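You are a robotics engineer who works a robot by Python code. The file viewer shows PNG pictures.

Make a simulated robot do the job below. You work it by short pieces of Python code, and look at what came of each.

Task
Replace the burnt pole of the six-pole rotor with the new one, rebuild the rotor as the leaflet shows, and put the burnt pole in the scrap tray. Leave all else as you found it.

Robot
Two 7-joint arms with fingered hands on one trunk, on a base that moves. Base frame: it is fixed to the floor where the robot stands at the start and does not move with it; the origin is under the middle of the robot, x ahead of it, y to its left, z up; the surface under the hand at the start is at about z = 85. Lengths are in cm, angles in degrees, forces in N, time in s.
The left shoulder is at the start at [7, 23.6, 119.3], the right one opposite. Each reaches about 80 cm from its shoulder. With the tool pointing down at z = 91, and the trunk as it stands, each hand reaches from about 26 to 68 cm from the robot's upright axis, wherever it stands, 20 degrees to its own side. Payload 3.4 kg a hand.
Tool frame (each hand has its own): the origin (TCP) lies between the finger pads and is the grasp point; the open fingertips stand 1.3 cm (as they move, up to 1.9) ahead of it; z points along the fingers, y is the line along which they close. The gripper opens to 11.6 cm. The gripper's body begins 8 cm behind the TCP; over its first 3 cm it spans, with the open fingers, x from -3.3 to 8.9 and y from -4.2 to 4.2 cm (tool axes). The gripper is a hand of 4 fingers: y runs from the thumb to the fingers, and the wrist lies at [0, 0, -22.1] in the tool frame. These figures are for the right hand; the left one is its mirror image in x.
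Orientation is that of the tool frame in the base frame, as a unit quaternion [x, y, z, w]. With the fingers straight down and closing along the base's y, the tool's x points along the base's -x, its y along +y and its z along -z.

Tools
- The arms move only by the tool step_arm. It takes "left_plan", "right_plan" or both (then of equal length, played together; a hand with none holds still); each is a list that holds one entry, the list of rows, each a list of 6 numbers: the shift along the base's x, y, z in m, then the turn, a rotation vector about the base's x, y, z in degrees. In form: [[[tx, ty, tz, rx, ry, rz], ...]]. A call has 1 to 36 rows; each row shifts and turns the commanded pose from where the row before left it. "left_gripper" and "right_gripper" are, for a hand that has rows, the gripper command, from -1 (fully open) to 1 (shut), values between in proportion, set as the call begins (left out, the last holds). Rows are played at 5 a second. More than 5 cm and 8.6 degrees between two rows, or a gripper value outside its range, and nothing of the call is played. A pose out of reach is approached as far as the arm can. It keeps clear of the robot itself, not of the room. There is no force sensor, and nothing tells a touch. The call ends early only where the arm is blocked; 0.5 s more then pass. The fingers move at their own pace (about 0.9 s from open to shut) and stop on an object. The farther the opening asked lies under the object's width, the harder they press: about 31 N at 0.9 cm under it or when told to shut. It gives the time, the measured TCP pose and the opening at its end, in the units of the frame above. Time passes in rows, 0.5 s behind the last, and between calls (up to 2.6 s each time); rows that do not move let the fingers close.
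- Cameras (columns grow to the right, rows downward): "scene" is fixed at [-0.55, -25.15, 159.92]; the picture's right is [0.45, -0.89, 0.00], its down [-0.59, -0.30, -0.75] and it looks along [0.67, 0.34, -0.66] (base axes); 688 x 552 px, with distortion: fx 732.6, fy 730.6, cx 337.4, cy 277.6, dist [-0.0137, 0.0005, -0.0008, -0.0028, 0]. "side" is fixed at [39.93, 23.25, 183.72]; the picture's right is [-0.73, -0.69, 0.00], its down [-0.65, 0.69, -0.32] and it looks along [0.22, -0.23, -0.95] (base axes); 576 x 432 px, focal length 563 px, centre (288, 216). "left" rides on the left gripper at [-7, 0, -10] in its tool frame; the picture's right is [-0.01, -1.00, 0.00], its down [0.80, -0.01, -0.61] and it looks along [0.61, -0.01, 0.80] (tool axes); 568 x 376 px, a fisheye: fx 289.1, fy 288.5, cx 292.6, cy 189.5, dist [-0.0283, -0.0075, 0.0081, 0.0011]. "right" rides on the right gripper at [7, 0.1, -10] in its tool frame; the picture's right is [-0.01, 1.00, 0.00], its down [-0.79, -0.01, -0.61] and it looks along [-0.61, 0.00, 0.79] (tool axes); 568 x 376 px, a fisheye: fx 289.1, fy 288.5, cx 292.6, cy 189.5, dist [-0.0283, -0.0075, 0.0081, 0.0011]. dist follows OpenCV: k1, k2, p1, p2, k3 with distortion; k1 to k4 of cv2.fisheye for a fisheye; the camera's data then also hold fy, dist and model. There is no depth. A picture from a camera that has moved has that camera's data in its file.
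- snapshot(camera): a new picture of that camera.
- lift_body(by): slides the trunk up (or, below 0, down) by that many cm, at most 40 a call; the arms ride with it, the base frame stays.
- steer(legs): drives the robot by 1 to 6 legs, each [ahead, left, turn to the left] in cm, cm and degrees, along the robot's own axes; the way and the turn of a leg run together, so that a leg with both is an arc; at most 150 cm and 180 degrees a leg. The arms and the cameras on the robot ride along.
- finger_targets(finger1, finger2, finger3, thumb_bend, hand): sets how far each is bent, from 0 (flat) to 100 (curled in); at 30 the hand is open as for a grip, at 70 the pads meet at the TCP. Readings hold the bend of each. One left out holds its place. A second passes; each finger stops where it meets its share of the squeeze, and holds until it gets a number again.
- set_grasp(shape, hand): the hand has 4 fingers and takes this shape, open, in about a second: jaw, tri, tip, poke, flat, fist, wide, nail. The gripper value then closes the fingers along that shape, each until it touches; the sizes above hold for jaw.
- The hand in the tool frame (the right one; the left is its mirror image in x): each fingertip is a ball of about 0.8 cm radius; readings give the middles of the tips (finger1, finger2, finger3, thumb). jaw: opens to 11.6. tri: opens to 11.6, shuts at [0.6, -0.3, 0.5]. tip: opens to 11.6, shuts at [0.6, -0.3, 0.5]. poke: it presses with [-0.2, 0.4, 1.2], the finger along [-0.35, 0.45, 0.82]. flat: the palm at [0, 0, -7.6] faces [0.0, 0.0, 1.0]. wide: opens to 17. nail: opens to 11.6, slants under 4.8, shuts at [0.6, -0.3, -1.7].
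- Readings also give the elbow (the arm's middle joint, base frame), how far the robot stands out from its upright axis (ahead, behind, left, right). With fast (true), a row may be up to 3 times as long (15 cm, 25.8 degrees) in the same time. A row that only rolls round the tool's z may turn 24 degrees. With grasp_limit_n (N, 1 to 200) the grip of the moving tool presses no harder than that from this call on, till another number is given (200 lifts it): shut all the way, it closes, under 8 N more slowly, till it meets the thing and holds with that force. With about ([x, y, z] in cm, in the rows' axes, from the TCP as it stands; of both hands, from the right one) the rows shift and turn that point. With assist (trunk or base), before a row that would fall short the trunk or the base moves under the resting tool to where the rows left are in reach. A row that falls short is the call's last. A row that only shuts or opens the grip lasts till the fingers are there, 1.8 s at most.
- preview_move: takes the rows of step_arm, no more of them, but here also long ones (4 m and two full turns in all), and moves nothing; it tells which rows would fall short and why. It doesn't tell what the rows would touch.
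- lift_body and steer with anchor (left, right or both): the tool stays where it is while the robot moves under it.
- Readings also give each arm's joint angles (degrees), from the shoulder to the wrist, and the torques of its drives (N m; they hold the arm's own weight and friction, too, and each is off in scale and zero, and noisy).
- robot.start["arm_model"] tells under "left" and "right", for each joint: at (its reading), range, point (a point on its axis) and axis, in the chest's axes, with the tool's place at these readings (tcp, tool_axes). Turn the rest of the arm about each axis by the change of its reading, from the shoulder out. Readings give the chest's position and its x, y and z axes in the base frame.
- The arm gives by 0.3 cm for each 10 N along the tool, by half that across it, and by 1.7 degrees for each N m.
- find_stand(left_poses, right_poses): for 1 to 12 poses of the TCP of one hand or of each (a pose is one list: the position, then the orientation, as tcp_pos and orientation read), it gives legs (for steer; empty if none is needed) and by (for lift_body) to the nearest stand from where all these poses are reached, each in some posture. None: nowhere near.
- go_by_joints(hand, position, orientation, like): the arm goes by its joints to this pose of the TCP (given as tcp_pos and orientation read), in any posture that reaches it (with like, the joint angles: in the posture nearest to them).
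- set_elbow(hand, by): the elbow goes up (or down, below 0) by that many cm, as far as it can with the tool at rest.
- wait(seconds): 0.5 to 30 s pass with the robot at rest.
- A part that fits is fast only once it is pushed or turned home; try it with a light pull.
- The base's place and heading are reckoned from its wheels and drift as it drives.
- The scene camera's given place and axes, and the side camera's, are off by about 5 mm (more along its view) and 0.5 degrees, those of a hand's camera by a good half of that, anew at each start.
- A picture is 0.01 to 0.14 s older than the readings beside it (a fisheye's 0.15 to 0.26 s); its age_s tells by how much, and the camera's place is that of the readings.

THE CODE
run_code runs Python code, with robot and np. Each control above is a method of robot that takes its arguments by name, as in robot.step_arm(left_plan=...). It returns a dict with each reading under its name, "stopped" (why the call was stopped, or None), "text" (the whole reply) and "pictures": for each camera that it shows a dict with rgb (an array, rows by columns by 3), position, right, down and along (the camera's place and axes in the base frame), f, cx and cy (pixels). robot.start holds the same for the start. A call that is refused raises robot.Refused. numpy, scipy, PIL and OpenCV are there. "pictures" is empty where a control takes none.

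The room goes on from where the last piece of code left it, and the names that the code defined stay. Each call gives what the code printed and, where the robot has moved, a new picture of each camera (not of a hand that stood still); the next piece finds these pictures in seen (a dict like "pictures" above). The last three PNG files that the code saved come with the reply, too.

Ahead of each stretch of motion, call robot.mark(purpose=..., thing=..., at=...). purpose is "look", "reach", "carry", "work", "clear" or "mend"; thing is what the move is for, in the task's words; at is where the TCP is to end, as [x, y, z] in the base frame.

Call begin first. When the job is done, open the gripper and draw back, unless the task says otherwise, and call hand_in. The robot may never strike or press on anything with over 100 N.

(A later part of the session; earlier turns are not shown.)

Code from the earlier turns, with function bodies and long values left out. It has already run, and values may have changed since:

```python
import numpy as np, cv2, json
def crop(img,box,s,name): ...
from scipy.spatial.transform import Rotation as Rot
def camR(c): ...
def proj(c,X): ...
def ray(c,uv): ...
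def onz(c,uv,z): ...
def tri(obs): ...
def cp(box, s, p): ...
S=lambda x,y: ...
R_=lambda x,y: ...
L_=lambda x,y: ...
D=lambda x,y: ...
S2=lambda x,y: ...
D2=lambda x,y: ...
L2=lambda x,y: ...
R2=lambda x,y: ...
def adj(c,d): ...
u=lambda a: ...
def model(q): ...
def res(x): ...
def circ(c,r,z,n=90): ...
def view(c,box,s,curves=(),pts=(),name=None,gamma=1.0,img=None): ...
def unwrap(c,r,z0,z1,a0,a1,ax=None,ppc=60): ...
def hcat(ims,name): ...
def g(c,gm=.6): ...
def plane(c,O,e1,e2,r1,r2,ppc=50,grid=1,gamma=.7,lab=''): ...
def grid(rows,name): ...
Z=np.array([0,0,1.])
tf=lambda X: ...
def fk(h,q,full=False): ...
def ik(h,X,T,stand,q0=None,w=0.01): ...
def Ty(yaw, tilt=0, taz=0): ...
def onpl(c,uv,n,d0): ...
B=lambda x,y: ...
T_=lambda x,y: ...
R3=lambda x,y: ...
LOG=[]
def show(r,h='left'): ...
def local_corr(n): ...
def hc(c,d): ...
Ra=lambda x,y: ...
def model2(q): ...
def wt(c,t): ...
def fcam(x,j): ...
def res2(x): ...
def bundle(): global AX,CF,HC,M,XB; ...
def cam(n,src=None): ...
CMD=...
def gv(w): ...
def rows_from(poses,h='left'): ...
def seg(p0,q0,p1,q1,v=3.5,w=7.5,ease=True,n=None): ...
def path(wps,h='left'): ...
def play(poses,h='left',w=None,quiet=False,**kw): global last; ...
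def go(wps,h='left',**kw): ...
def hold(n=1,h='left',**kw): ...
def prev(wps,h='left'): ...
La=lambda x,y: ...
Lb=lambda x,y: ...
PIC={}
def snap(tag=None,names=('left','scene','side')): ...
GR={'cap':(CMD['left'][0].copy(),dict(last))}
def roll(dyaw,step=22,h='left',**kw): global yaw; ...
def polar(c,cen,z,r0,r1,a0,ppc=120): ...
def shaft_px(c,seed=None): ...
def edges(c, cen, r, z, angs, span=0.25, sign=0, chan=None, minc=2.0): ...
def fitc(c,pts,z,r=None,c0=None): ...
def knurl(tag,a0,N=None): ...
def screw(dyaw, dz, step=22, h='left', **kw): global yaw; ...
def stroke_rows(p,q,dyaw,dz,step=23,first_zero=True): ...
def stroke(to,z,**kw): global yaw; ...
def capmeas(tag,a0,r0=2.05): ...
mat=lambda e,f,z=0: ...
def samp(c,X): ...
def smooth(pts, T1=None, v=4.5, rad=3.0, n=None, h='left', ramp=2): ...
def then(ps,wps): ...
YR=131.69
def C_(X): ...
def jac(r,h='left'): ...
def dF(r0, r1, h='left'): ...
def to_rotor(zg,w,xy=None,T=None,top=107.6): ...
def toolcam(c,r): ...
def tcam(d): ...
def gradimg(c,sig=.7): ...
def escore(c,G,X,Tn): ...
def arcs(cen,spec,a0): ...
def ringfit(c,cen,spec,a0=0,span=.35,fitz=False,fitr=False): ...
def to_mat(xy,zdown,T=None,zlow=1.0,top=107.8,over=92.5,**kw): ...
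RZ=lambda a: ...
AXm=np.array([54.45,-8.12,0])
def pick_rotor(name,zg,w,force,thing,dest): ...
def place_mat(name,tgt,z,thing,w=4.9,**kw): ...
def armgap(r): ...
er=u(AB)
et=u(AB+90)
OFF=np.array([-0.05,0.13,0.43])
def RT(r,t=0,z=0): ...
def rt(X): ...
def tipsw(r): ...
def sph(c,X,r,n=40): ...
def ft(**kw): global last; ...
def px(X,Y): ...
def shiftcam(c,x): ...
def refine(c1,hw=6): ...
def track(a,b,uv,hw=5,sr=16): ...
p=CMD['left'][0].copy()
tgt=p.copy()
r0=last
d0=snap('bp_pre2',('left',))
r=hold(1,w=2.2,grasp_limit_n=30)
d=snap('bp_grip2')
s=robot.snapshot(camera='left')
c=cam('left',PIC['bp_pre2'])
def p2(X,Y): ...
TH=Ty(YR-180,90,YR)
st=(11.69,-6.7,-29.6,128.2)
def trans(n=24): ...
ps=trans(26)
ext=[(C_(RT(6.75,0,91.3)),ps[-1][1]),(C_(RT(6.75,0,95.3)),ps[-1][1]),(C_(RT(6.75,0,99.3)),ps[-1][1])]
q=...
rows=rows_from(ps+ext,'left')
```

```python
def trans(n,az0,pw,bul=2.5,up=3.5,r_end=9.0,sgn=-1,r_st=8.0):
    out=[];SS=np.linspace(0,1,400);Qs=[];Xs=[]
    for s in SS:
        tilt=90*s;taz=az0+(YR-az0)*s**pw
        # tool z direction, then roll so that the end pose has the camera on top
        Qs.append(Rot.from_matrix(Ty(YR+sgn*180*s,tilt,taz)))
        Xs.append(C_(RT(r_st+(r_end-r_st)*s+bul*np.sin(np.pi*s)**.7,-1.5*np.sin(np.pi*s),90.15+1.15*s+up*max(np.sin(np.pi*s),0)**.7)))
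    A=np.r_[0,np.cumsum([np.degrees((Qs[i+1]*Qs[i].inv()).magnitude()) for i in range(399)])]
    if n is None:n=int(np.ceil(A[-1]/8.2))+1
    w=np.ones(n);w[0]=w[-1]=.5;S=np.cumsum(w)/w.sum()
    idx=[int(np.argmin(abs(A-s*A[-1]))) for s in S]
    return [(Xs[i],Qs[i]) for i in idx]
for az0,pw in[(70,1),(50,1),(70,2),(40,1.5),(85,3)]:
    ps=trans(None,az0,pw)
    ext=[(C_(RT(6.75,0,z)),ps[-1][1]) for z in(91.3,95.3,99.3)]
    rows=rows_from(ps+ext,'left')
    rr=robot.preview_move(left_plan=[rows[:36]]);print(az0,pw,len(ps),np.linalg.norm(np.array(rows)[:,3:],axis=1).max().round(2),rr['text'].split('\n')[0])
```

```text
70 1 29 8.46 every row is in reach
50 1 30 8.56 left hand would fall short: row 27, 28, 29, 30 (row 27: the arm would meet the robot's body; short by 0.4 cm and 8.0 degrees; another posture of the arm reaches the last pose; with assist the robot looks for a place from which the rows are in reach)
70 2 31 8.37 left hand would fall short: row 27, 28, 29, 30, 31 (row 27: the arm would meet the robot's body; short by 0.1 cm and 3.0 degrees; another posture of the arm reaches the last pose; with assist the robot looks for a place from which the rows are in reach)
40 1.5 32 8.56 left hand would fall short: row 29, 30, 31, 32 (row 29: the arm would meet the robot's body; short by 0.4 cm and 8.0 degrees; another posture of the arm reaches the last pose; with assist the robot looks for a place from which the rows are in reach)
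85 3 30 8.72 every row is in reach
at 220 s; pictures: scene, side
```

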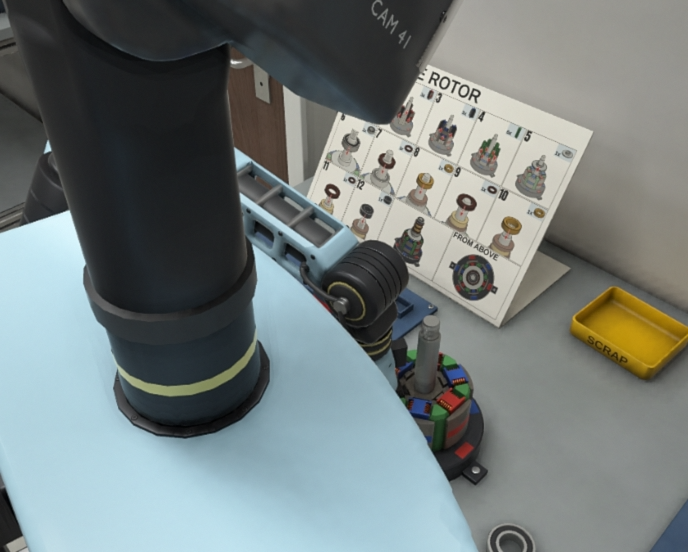

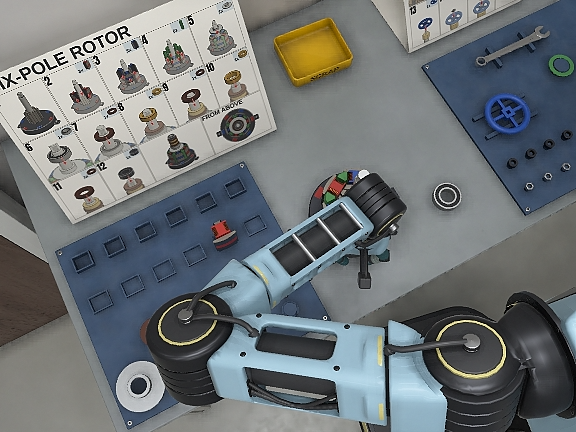

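```python
c=tcam({'left':s['pictures']['left']})
def onx(c,uv,x):
    o=np.array(c['position']);d=ray(c,uv);d=np.array(d).reshape(-1)[-3:];return o+d*(x-o[0])/d[0]
print(np.round(c['position'],2))
for x in(-1.2,-1.4,-1.9): print(x,onx(c,(253.9,182.5),x).round(2))
def handpts(yb=2.85):
    P_=[]
    for x in(-1.9,1.9):
        for sg in(-1,1):
            J=np.array([[x,sg*(yb-.3),1.7],[x,sg*yb,.45],[x,sg*(yb+1.5),-1.4],[x,sg*(yb+2.8),-4],[x,sg*2.6,-8.2]]);R_=[.4,.8,.95,1.15,1.2]
            for i in range(4):
                for t in np.linspace(0,1,4):P_.append(np.r_[J[i]*(1-t)+J[i+1]*t,R_[i]*(1-t)+R_[i+1]*t])
    for x in(-3.3,0,3.3):
        for y in(-4.2,0,4.2):
            for z in(-7.8,-10,-12.5):P_.append([x,y,z,0])
    for x in(5.3,):
        for y in(-2,0,2):
            for z in(-8.7,-12.5):P_.append([x,y,z,0])
    for x in(-7,-9):
        for z in(-9,-11):P_.append([x,0,z,1.8])
    for z in(-14,-17):P_.append([0,0,z,4.2])
    P_.append([0,0,-22.1,5.5])
    return np.array(P_)
def clear_(X,R,yb=2.85,extra=()):
    H=handpts(yb);W=X+OFF+H[:,:3]@R.T;rad=H[:,3]
    def cyl(cx,r,z):
        dr=np.linalg.norm(W[:,:2]-np.array(cx)[:2],axis=1)-r;dz=W[:,2]-z
        d=np.where((dr>0)&(dz>0),np.hypot(dr,dz),np.maximum(dr,dz));return (d-rad).min().round(1)
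    o=dict(shaft=cyl(AXm,1.25,104.6),body=cyl(AXm,5.7,95),base=cyl(AXm,7.8,87.9),mat=(W[:,2]-rad-85.6).min().round(1),newp=cyl((67.7,10.9),2.5,92.3))
    for k,(cx,r,z) in extra:o[k]=cyl(cx,r,z)
    return o
ps=trans(None,70,1,r_end=7.6,r_st=8.3,bul=3.0)
for i,(X,Q) in enumerate(ps): print(i,rt(X).round(1),clear_(X,Q.as_matrix()))
rows=rows_from(ps,'left');print(np.round([[np.linalg.norm(r_[:3])*100,np.linalg.norm(r_[3:])] for r_ in rows],1).T)
print(robot.preview_move(left_plan=[rows])['text'])
```

```text
[ 7.04  0.2  10.03]
-1.2 [-1.2   2.01 -1.2 ]
-1.4 [-1.4   2.05 -1.48]
-1.9 [-1.9   2.16 -2.16]
0 [ 8.6 -0.  90.2] {'shaft': np.float64(2.3), 'body': np.float64(0.7), 'base': np.float64(0.6), 'mat': np.float64(2.9), 'newp': np.float64(13.4)}
1 [ 9.1 -0.2 90.9] {'shaft': np.float64(3.2), 'body': np.float64(0.8), 'base': np.float64(1.3), 'mat': np.float64(3.3), 'newp': np.float64(13.3)}
2 [ 9.4 -0.4 91.4] {'shaft': np.float64(3.8), 'body': np.float64(0.8), 'base': np.float64(1.8), 'mat': np.float64(3.6), 'newp': np.float64(12.9)}
3 [ 9.7 -0.6 91.8] {'shaft': np.float64(4.4), 'body': np.float64(0.8), 'base': np.float64(2.4), 'mat': np.float64(4.0), 'newp': np.float64(12.6)}
4 [10.  -0.8 92.2] {'shaft': np.float64(5.2), 'body': np.float64(0.7), 'base': np.float64(3.0), 'mat': np.float64(4.3), 'newp': np.float64(12.4)}
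5 [10.2 -0.9 92.5] {'shaft': np.float64(5.1), 'body': np.float64(0.7), 'base': np.float64(3.3), 'mat': np.float64(4.6), 'newp': np.float64(12.4)}
6 [10.4 -1.  92.8] {'shaft': np.float64(5.1), 'body': np.float64(0.7), 'base': np.float64(3.4), 'mat': np.float64(4.9), 'newp': np.float64(12.4)}
7 [10.5 -1.2 93.1] {'shaft': np.float64(5.1), 'body': np.float64(0.7), 'base': np.float64(3.6), 'mat': np.float64(4.9), 'newp': np.float64(12.6)}
8 [10.7 -1.3 93.3] {'shaft': np.float64(5.2), 'body': np.float64(1.0), 'base': np.float64(3.8), 'mat': np.float64(4.9), 'newp': np.float64(13.0)}
9 [10.7 -1.3 93.5] {'shaft': np.float64(5.3), 'body': np.float64(1.3), 'base': np.float64(4.1), 'mat': np.float64(4.9), 'newp': np.float64(12.4)}
10 [10.8 -1.4 93.6] {'shaft': np.float64(5.6), 'body': np.float64(1.5), 'base': np.float64(4.5), 'mat': np.float64(4.8), 'newp': np.float64(11.6)}
11 [10.8 -1.4 93.7] {'shaft': np.float64(5.9), 'body': np.float64(1.7), 'base': np.float64(5.0), 'mat': np.float64(4.8), 'newp': np.float64(11.0)}
12 [10.8 -1.4 93.8] {'shaft': np.float64(6.3), 'body': np.float64(2.0), 'base': np.float64(4.7), 'mat': np.float64(4.8), 'newp': np.float64(10.6)}
13 [10.8 -1.4 93.8] {'shaft': np.float64(6.4), 'body': np.float64(2.0), 'base': np.float64(4.4), 'mat': np.float64(4.8), 'newp': np.float64(10.3)}
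14 [10.7 -1.4 93.8] {'shaft': np.float64(6.3), 'body': np.float64(1.8), 'base': np.float64(4.2), 'mat': np.float64(4.9), 'newp': np.float64(10.3)}
15 [10.7 -1.4 93.8] {'shaft': np.float64(6.1), 'body': np.float64(1.7), 'base': np.float64(3.9), 'mat': np.float64(4.8), 'newp': np.float64(10.5)}
16 [10.6 -1.3 93.7] {'shaft': np.float64(6.0), 'body': np.float64(1.6), 'base': np.float64(3.7), 'mat': np.float64(4.8), 'newp': np.float64(10.9)}
17 [10.4 -1.3 93.7] {'shaft': np.float64(5.9), 'body': np.float64(1.5), 'base': np.float64(3.7), 'mat': np.float64(4.3), 'newp': np.float64(11.5)}
18 [10.3 -1.2 93.6] {'shaft': np.float64(5.8), 'body': np.float64(1.6), 'base': np.float64(3.5), 'mat': np.float64(3.8), 'newp': np.float64(12.3)}
19 [10.1 -1.1 93.4] {'shaft': np.float64(5.8), 'body': np.float64(1.6), 'base': np.float64(3.0), 'mat': np.float64(3.4), 'newp': np.float64(13.1)}
20 [ 9.9 -1.  93.3] {'shaft': np.float64(5.7), 'body': np.float64(1.6), 'base': np.float64(2.5), 'mat': np.float64(3.0), 'newp': np.float64(14.1)}
21 [ 9.7 -0.9 93.1] {'shaft': np.float64(5.7), 'body': np.float64(1.5), 'base': np.float64(2.1), 'mat': np.float64(2.8), 'newp': np.float64(13.9)}
22 [ 9.5 -0.7 92.9] {'shaft': np.float64(5.7), 'body': np.float64(1.4), 'base': np.float64(1.8), 'mat': np.float64(2.6), 'newp': np.float64(13.7)}
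23 [ 9.2 -0.6 92.6] {'shaft': np.float64(5.6), 'body': np.float64(1.3), 'base': np.float64(1.5), 'mat': np.float64(2.6), 'newp': np.float64(13.6)}
24 [ 8.9 -0.4 92.4] {'shaft': np.float64(5.5), 'body': np.float64(1.1), 'base': np.float64(1.4), 'mat': np.float64(2.6), 'newp': np.float64(13.6)}
25 [ 8.6 -0.3 92.1] {'shaft': np.float64(5.4), 'body': np.float64(1.0), 'base': np.float64(1.3), 'mat': np.float64(2.3), 'newp': np.float64(13.7)}
26 [ 8.3 -0.2 91.7] {'shaft': np.float64(5.3), 'body': np.float64(0.8), 'base': np.float64(1.1), 'mat': np.float64(1.6), 'newp': np.float64(13.9)}
27 [ 7.8 -0.  91.3] {'shaft': np.float64(5.0), 'body': np.float64(0.6), 'base': np.float64(0.9), 'mat': np.float64(0.9), 'newp': np.float64(14.2)}
28 [ 7.5  0.  90.9] {'shaft': np.float64(4.8), 'body': np.float64(0.3), 'base': np.float64(0.7), 'mat': np.float64(0.2), 'newp': np.float64(14.3)}
[[1.4 0.8 0.6 0.6 0.5 0.4 0.4 0.3 0.3 0.2 0.2 0.1 0.1 0.  0.1 0.1 0.1 0.2
  0.2 0.2 0.3 0.3 0.3 0.4 0.4 0.4 0.5 0.6 0.5]
 [4.  8.1 8.1 8.1 8.2 7.7 8.3 7.8 8.4 8.  8.1 8.2 7.7 8.3 7.9 8.  8.1 8.2
  8.3 7.8 7.9 8.  8.1 8.2 8.3 7.7 8.5 7.9 4. ]]
every row is in reach
left fingertips at the last pose, as now bent (base frame): [[51.1, -1.8, 93.2], [52.0, -1.3, 89.4], [48.1, -4.8, 89.4], [48.5, -4.2, 93.2]]
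at 220 s; pictures: scene, side
```

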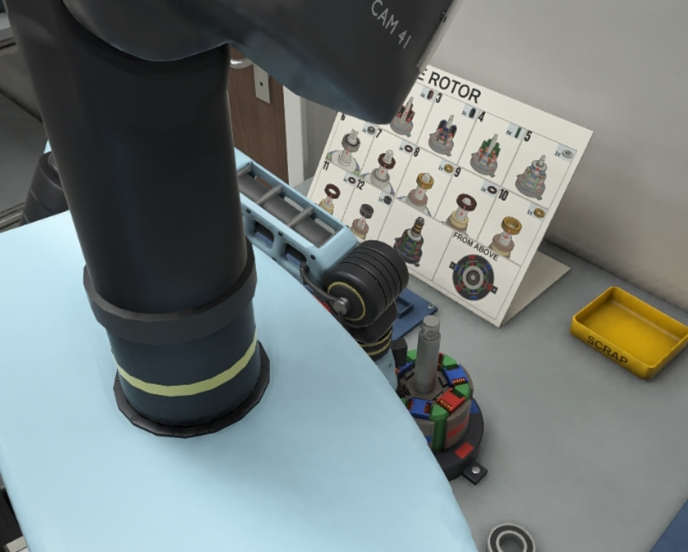

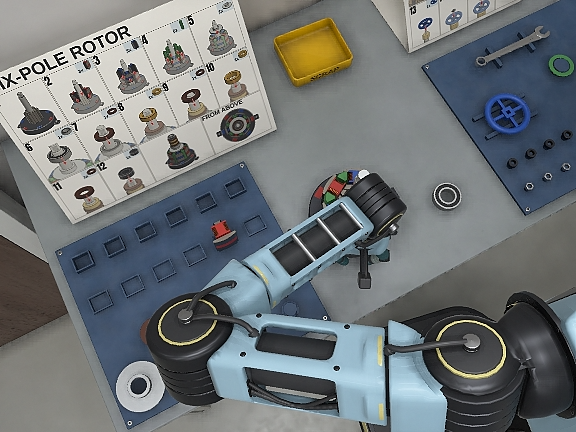

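```python
robot.mark(purpose='mend',thing='burnt pole',at=list(RT(6.6,0,91.3).round(1)))
r=play(ps,w=3.9,grasp_limit_n=14)
print(rt(np.array(r['left_tcp_pos'])).round(2),rt(tipsw(r)).round(2),r['left_elbow'])
d=snap('bp_h0');c=cam('left',d)
view(c,(190,90,410,290),5.4,gamma=.5,name='a.png',curves=[np.array([RT(5.24,t,93.75),RT(5.24,t,88.6)]) for t in(-2.15,2.15)]+[sph(c,X,.8) for X in tipsw(r)])
```

```text
#105 cmd [49.45 -2.57 90.87] err [ 0.04 -0.06  0.47] [-0.  -0.   0.4]
t 225.9 stop None pos [49.49, -2.63, 91.34] ori [0.287, 0.646, -0.287, 0.646] w 3.76
  tips [[-1.9, 2.82, 0.52], [1.94, 2.77, 0.45], [1.88, -2.72, 0.51], [-1.89, -2.84, 0.49]] bend [56.0, 57.0, 57.0, 57.0]
  q [21.3, 66.9, -109.8, 111.3, -95.9, -80.7, -132.1] tau [3.05, 4.17, 1.76, 4.6, -0.21, -0.85, 0.07] chest [11.96, -7.01, 128.28] base [11.69, -6.7, -29.6]
[7.400e+00 5.000e-02 9.134e+01] [[ 6.9  -2.77 93.24]
 [ 6.97 -2.72 89.4 ]
 [ 6.87  2.77 89.46]
 [ 6.89  2.89 93.23]] [44.96, 29.27, 115.94]
at 226 s; pictures: scene, left, side, a.png
```

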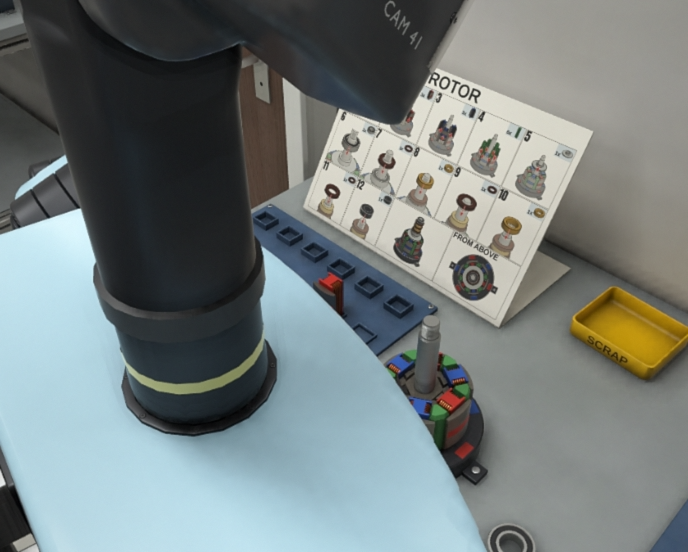

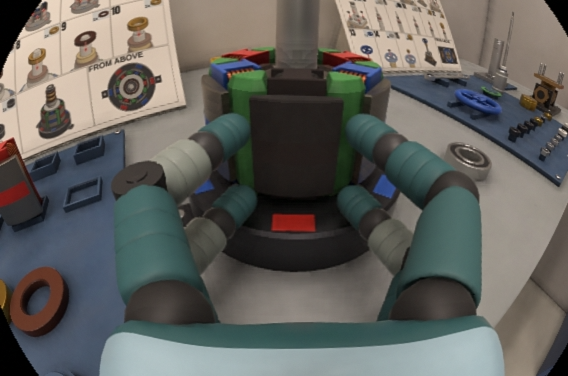

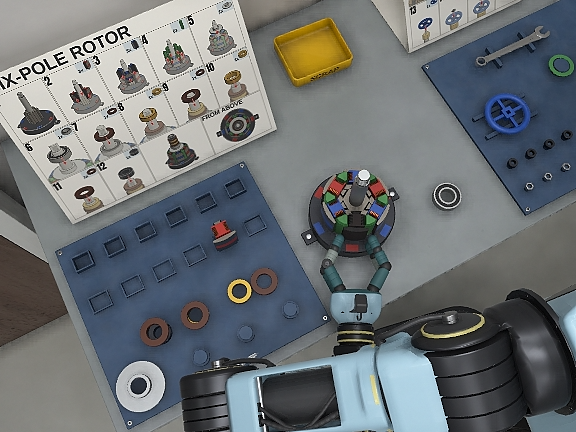

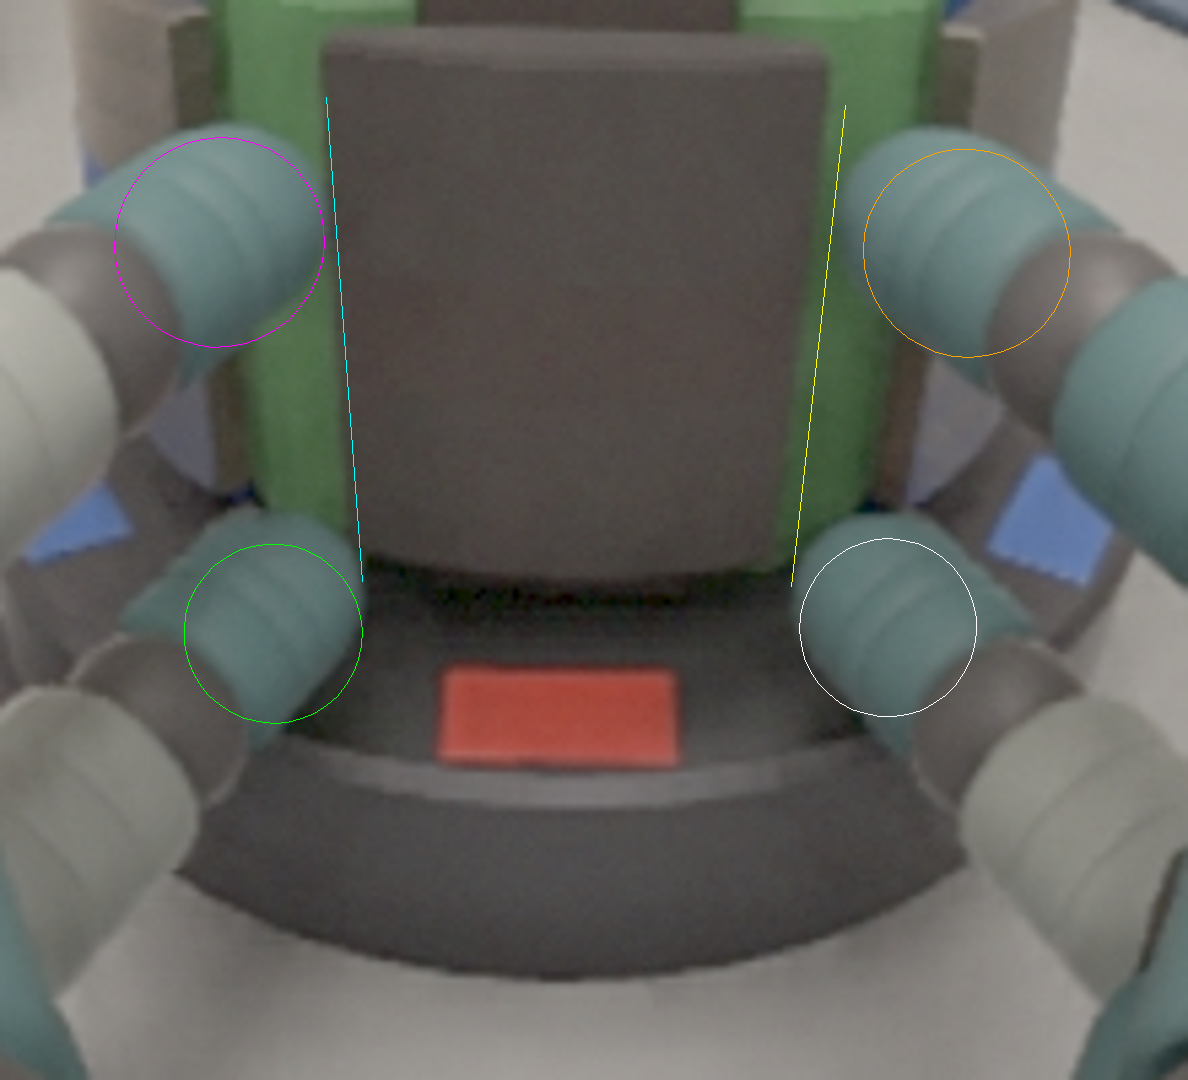

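```python
c=cam('left',PIC['bp_h0'])
def p3(X,Y): return (190+X/5.4-.5,90+Y/5.4-.5)
c2=cam('left',PIC['bp_pre2']);c1=cam('left',PIC['bp_hover']);c3=cam('left',PIC['pl_pre'])
def p1(X,Y): return (170+X/4.5-.5,100+Y/4.5-.5)
obs={'top t+':[(c,p3(828,57)),(c2,p2(178,612)),(c1,p1(404,345))],'top t-':[(c,p3(322,50)),(c2,p2(647,614)),(c1,p1(745,343))],
     'bot t+':[(c,p3(778,548)),(c2,p2(222,262)),(c1,p1(436,149))],'bot t-':[(c,p3(357,546)),(c2,p2(583,265)),(c1,p1(709,152))],
     'mark t+':[(c,p3(675,669)),(c2,p2(311,169)),(c1,p1(499,80))],'mark t-':[(c,p3(444,667)),(c2,p2(499,171)),(c1,p1(643,83))]}
for k,o in obs.items():
    X=tri(o);X=X[0] if isinstance(X,tuple) else X;print(k,rt(X).round(2),[np.round(proj(a,X)[0]-b,1) for a,b in o])
# distance from apparent size
for nm,a,b,w_ in[('top',p3(322,50),p3(828,57),4.3),('bot',p3(357,546),p3(778,548),4.3)]:
    for r_ in(5.0,5.24,5.5):
        o=np.array(c['position']);Y=[]
        for uv in(a,b):
            dd=np.array(ray(c,uv)).reshape(-1)[-3:];Y.append(rt(o+dd*((r_-rt(o)[0])/(dd@er))))
        print(nm,r_,np.round(Y,2).tolist())
cs=cam('side',PIC['bp_h0'])
hcat([plane(cs,RT(0,0,93.5),et,-er,(-6,6),(-12,-1),ppc=70,gamma=.6)],'a.png')
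view(c,(235,55,355,135),10,gamma=.5,name='b.png')
```

```text
top t+ [ 5.63  1.9  94.22] [array([0.1, 1.9]), array([3.3, 4.3]), array([-2.2, -1.6])]
top t- [ 5.67 -2.12 94.25] [array([-0.5,  1.9]), array([2.3, 3.4]), array([-2. , -0.9])]
bot t+ [ 5.89  1.89 89.55] [array([0.6, 0.7]), array([3.3, 2.1]), array([-1.9, -1. ])]
bot t- [ 5.81 -2.13 89.44] [array([-0.9,  0.9]), array([1.8, 2. ]), array([-2. , -0.7])]
mark t+ [ 6.61  0.94 88.68] [array([0.8, 0.5]), array([2.5, 1.5]), array([-1.3, -0.7])]
mark t- [ 6.54 -1.22 88.6 ] [array([0.6, 0.7]), array([2.5, 1.6]), array([-1.3, -0.6])]
top 5.0 [[5.0, -2.2, 94.1], [5.0, 2.01, 94.09]]
top 5.24 [[5.24, -2.16, 94.18], [5.24, 1.96, 94.17]]
top 5.5 [[5.5, -2.12, 94.27], [5.5, 1.92, 94.27]]
bot 5.0 [[5.0, -2.21, 88.87], [5.0, 2.01, 88.9]]
bot 5.24 [[5.24, -2.18, 89.06], [5.24, 1.97, 89.09]]
bot 5.5 [[5.5, -2.13, 89.26], [5.5, 1.92, 89.29]]
at 226 s; pictures: a.png, b.png
```

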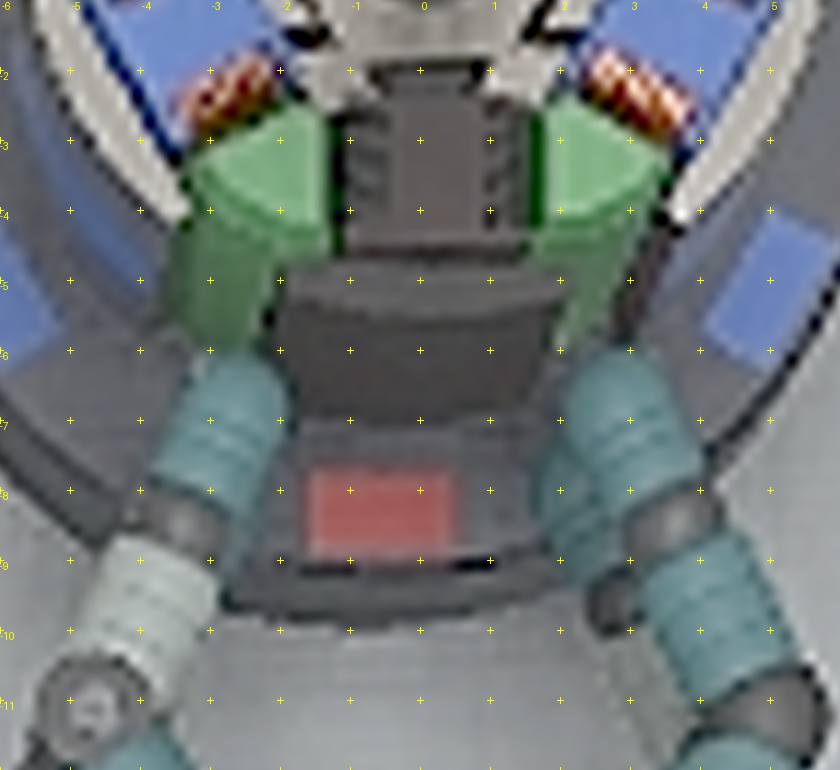

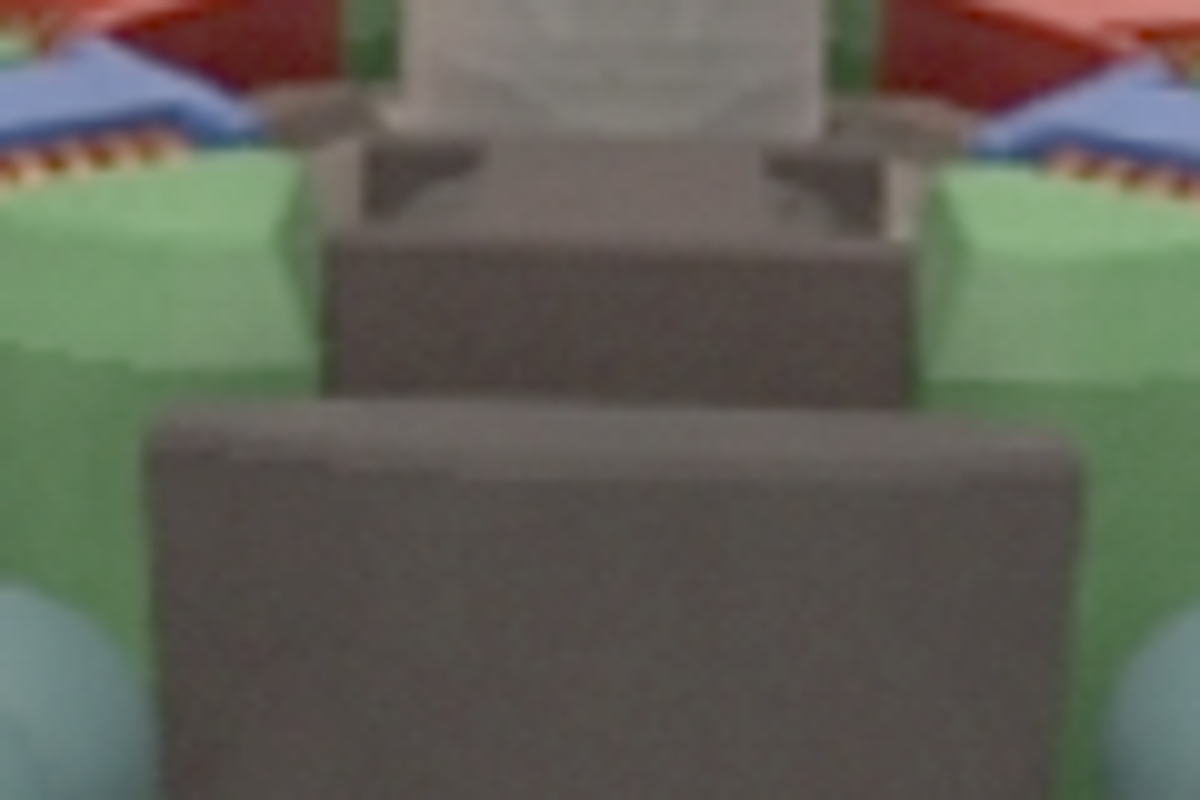

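```python
r0=last
r=go([(CMD['left'][0]-0.75*er-0.08*et+0.15*Z,None,dict(n=2,ease=False))]);print(dF(r0,r))
d0=snap('bp_h1',('left','side'));r0=last
r=hold(1,w=1.6,grasp_limit_n=18);print(dF(r0,r))
d=snap('bp_h2');GR['bp3']=(CMD['left'][0].copy(),dict(last))
print(rt(np.array(r['left_tcp_pos'])).round(2),rt(tipsw(r)).round(2))
hcat([view(cam('left',x),(205,50,385,240),4.4,gamma=.5) for x in(d0,d)],'a.png')
hcat([plane(cam('side',x),RT(0,0,93.8),et,-er,(-5,5),(-10,-1),ppc=75,gamma=.6) for x in(d0,d)],'b.png')
```

```text
#106 cmd [50.   -3.08 91.02] err [ 0.13 -0.08  0.48] [-0.  -0.   0.4]
t 226.8 stop None pos [50.13, -3.16, 91.5] ori [0.287, 0.646, -0.287, 0.646] w 3.76
  tips [[-1.9, 2.82, 0.52], [1.94, 2.77, 0.45], [1.88, -2.72, 0.51], [-1.89, -2.84, 0.49]] bend [56.0, 57.0, 57.0, 57.0]
  q [21.9, 66.9, -109.2, 111.5, -95.2, -79.6, -132.1] tau [4.45, 4.51, 2.11, 5.03, -0.18, -0.71, 0.12] chest [11.95, -6.99, 128.28] base [11.69, -6.7, -29.6]
[ 1.6 -1.7 -0.4]
#107 cmd [50.   -3.08 91.02] err [-0.01 -0.09  0.42] [0.17 0.19 0.51]
t 227.9 stop None pos [49.99, -3.17, 91.44] ori [0.287, 0.648, -0.286, 0.645] w 2.49
  tips [[-1.98, 1.91, 0.51], [1.9, 1.9, 0.51], [1.98, -1.97, 0.47], [-1.9, -2.14, 0.36]] bend [62.0, 62.0, 62.0, 60.0]
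  q [21.9, 67.0, -109.2, 111.6, -95.2, -79.6, -132.0] tau [5.03, 3.89, 2.29, 4.49, -0.36, -0.57, 0.08] chest [11.75, -6.8, 128.3] base [11.69, -6.7, -29.6]
[ 0.5 -1.6 -0.3]
[6.660e+00 4.000e-02 9.144e+01] [[ 6.16 -1.88 93.42]
 [ 6.18 -1.86 89.54]
 [ 6.18  2.01 89.46]
 [ 6.28  2.17 93.34]]
at 228 s; pictures: scene, left, side, a.png, b.png
```

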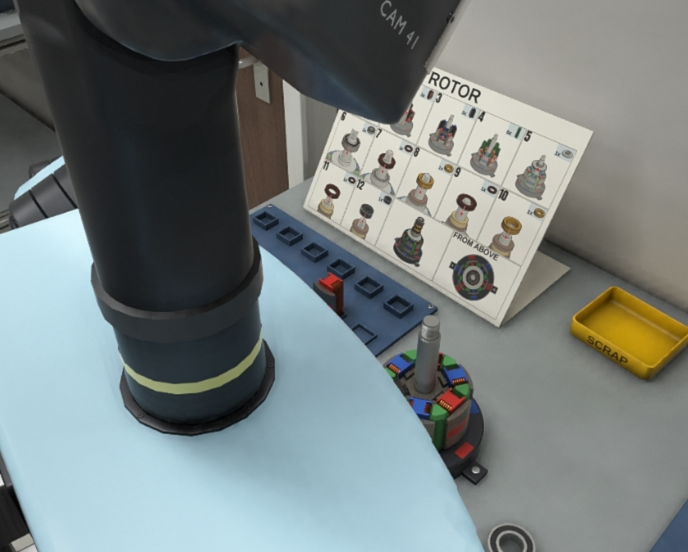

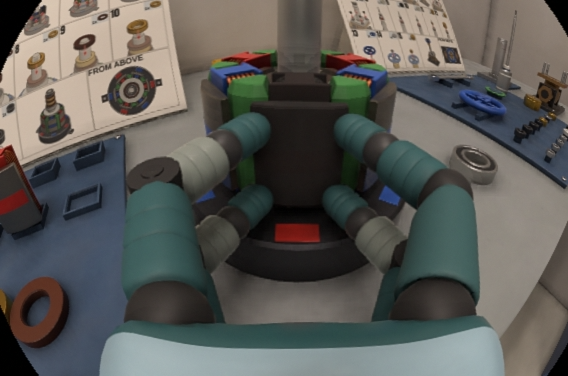

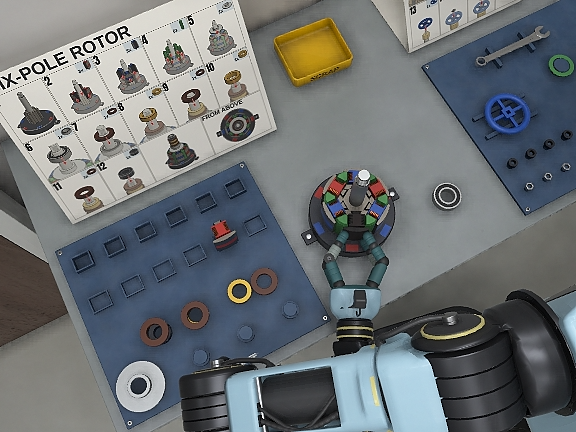

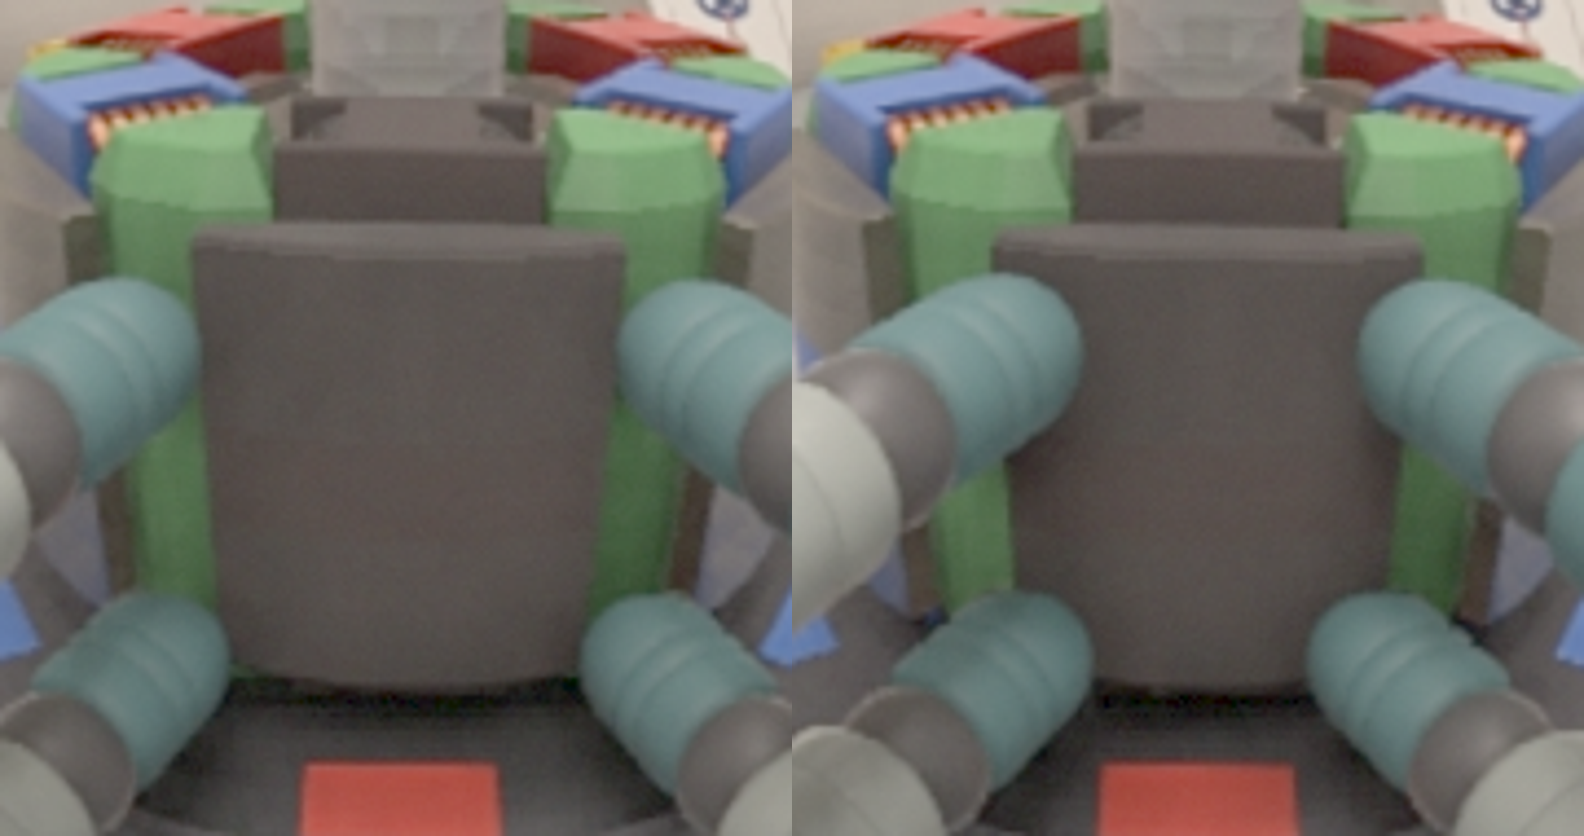

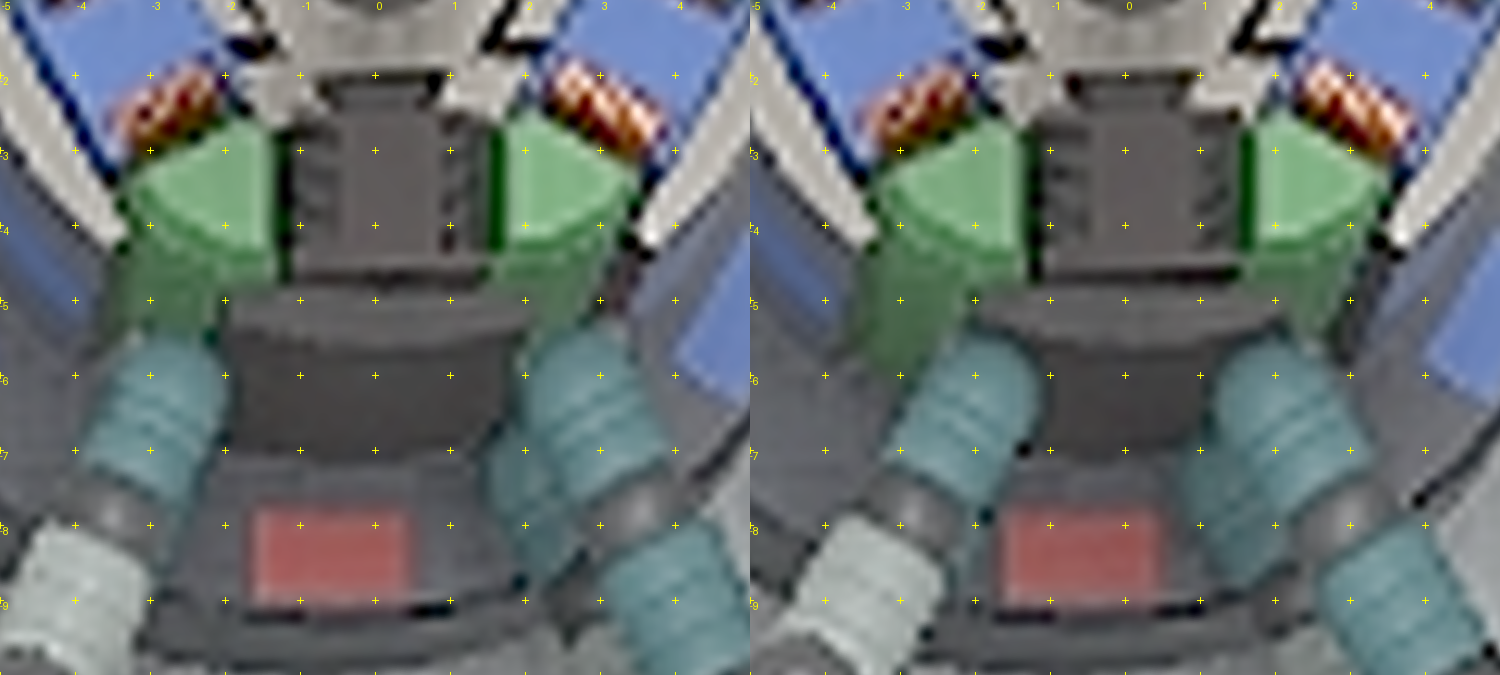

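```python
robot.mark(purpose='work',thing='burnt pole',at=list(RT(6.65,0,99.5).round(1)))
r0=last
r=go([(CMD['left'][0]+1.2*Z,None,dict(n=3,ease=False))]);print(dF(r0,r))
d0=PIC['bp_h2'];d=snap('bp_h3')
hcat([view(cam('left',x),(205,50,385,260),4.4,gamma=.5) for x in(d0,d)],'a.png')
hcat([plane(cam('side',x),RT(0,0,93.8),et,-er,(-5,5),(-10,-1),ppc=75,gamma=.6) for x in(d0,d)],'b.png')
```

```text
#108 cmd [50.   -3.08 92.22] err [ 0.07 -0.02  0.37] [0.28 0.23 0.4 ]
t 229.1 stop None pos [50.07, -3.1, 92.59] ori [0.288, 0.648, -0.286, 0.644] w 2.5
  tips [[-1.98, 1.91, 0.51], [1.9, 1.9, 0.51], [1.98, -1.97, 0.47], [-1.9, -2.14, 0.36]] bend [62.0, 62.0, 62.0, 60.0]
  q [22.2, 69.1, -109.1, 114.8, -95.2, -78.7, -133.2] tau [5.36, 4.1, 3.43, 6.25, -1.15, -1.58, 0.1] chest [11.84, -6.92, 128.19] base [11.69, -6.7, -29.6]
[-1.2  1.6  6.1]
at 229 s; pictures: scene, left, side, a.png, b.png
```

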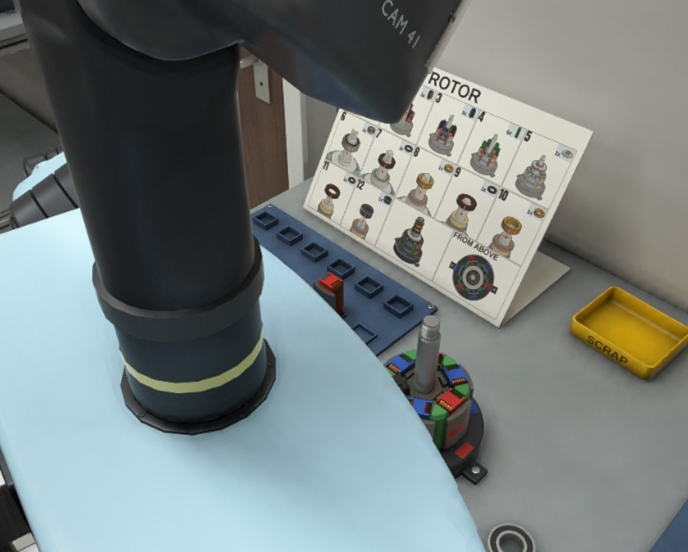

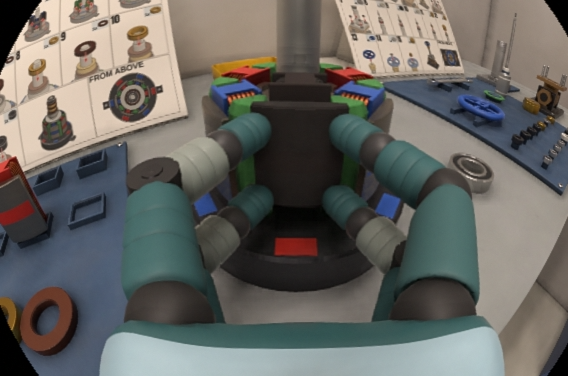

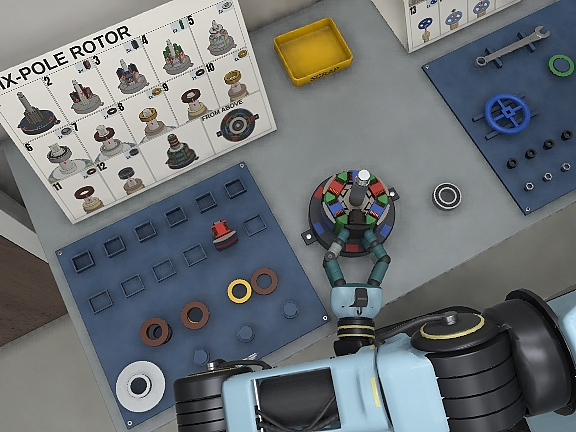

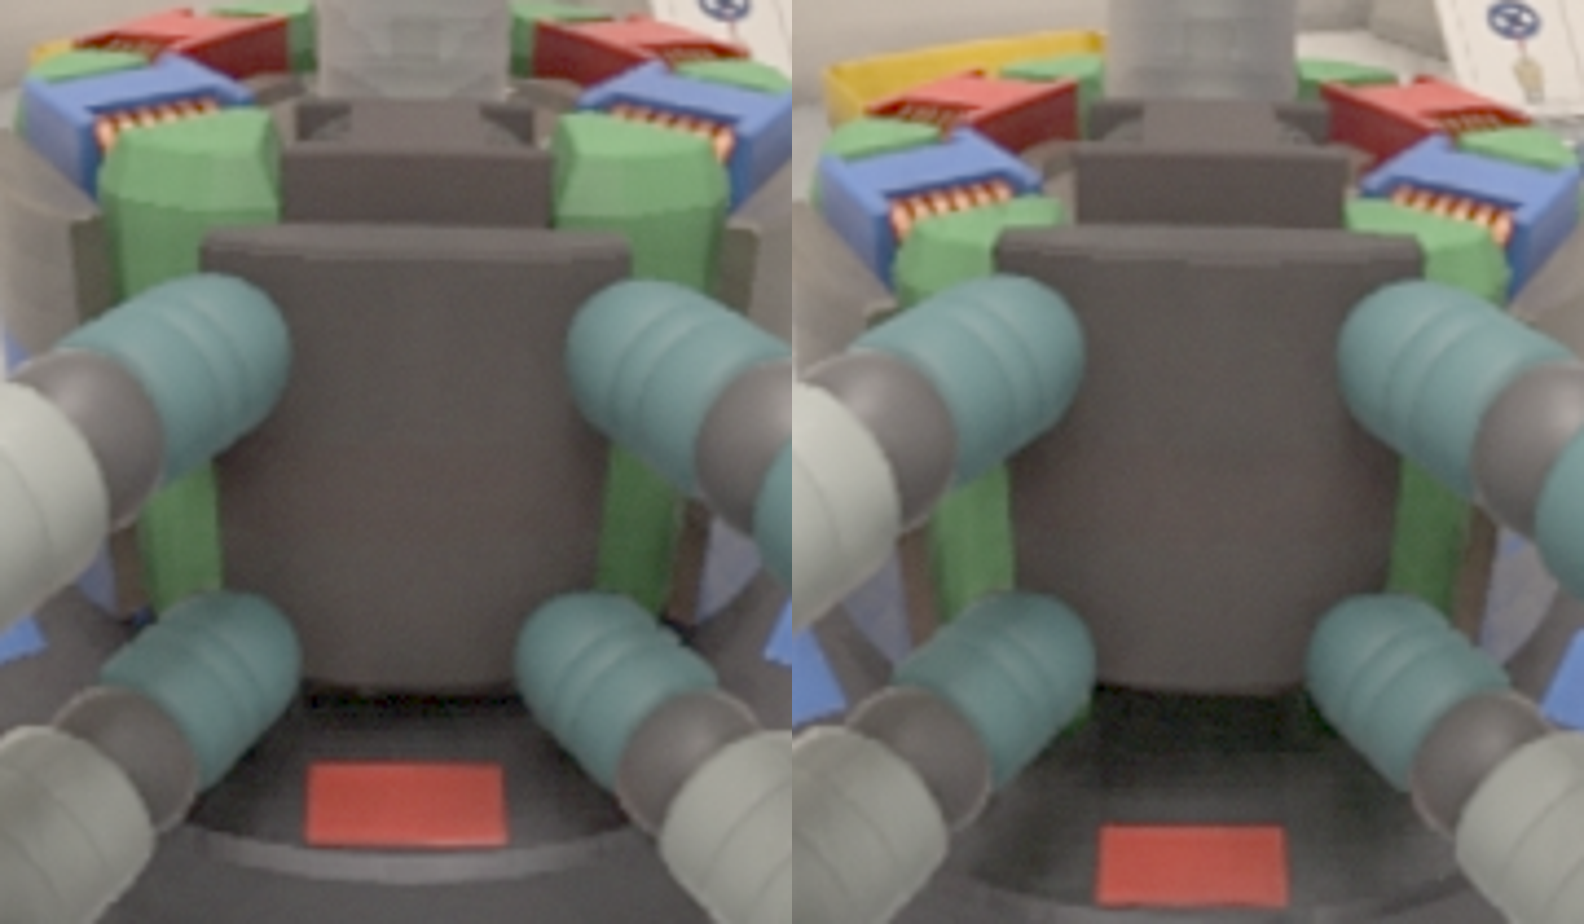

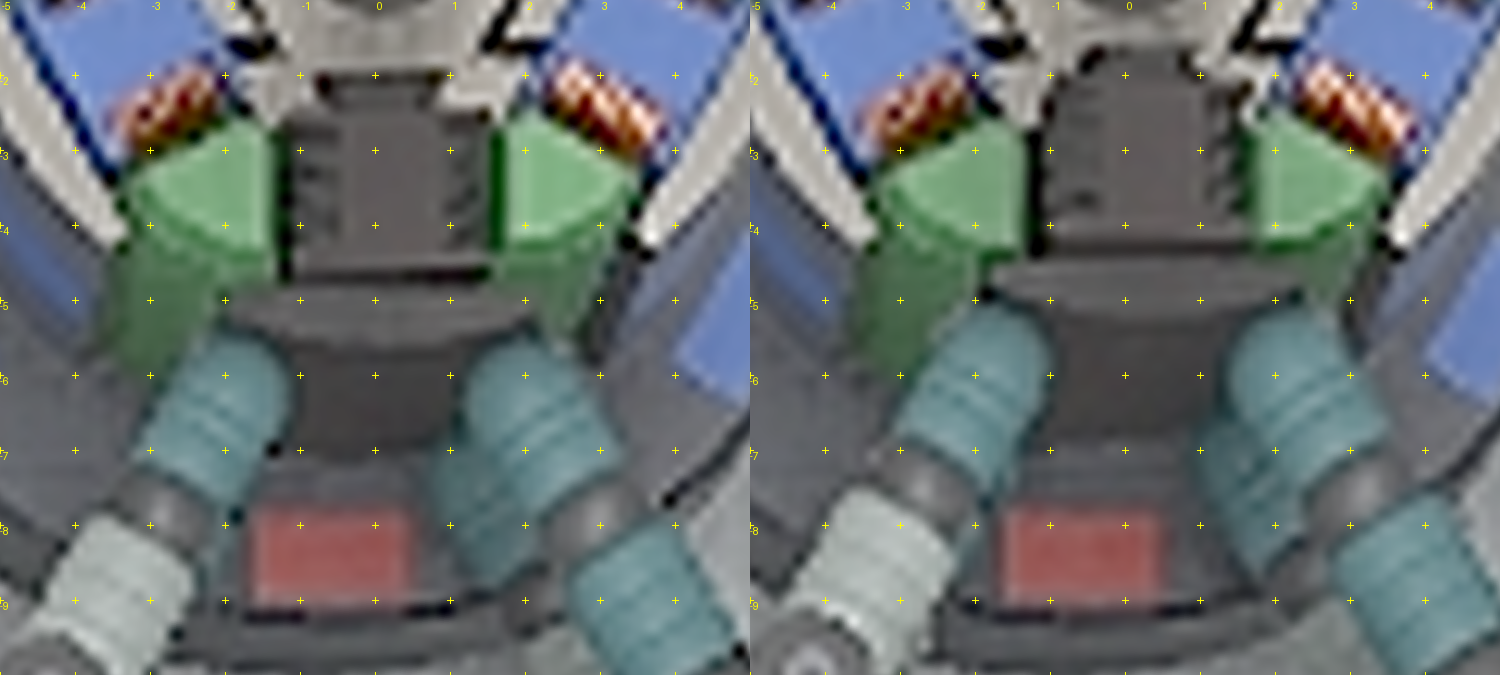

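```python
r0=last
r=go([(CMD['left'][0]+6.5*Z,None,dict(v=1.2,ease=True))]);print(dF(r0,r))
d=snap('bp_h4')
hcat([view(cam('left',d),(185,50,405,330),3.6,gamma=.5),view(cam('scene',d),(365,310,485,460),6.7,gamma=.6)],'a.png')
hcat([plane(cam('side',x),RT(0,0,93.8),et,-er,(-6,6),(-9,3),ppc=65,gamma=.6) for x in(PIC['bp_h3'],d)],'b.png')
```

```text
#109 cmd [50.   -3.08 98.72] err [ 0.34 -0.06  0.4 ] [0.32 0.12 0.51]
t 231.1 stop None pos [50.34, -3.14, 99.12] ori [0.288, 0.648, -0.285, 0.645] w 2.5
  tips [[-1.98, 1.91, 0.51], [1.9, 1.9, 0.51], [1.98, -1.97, 0.47], [-1.9, -2.14, 0.36]] bend [62.0, 62.0, 62.0, 60.0]
  q [23.6, 80.7, -107.8, 130.1, -95.8, -74.4, -137.3] tau [3.74, 4.44, 3.98, 6.33, -1.07, -1.62, 0.09] chest [11.84, -6.95, 128.19] base [11.69, -6.7, -29.6]
[-0.7  1.3 -0. ]
at 231 s; pictures: scene, left, side, a.png, b.png
```

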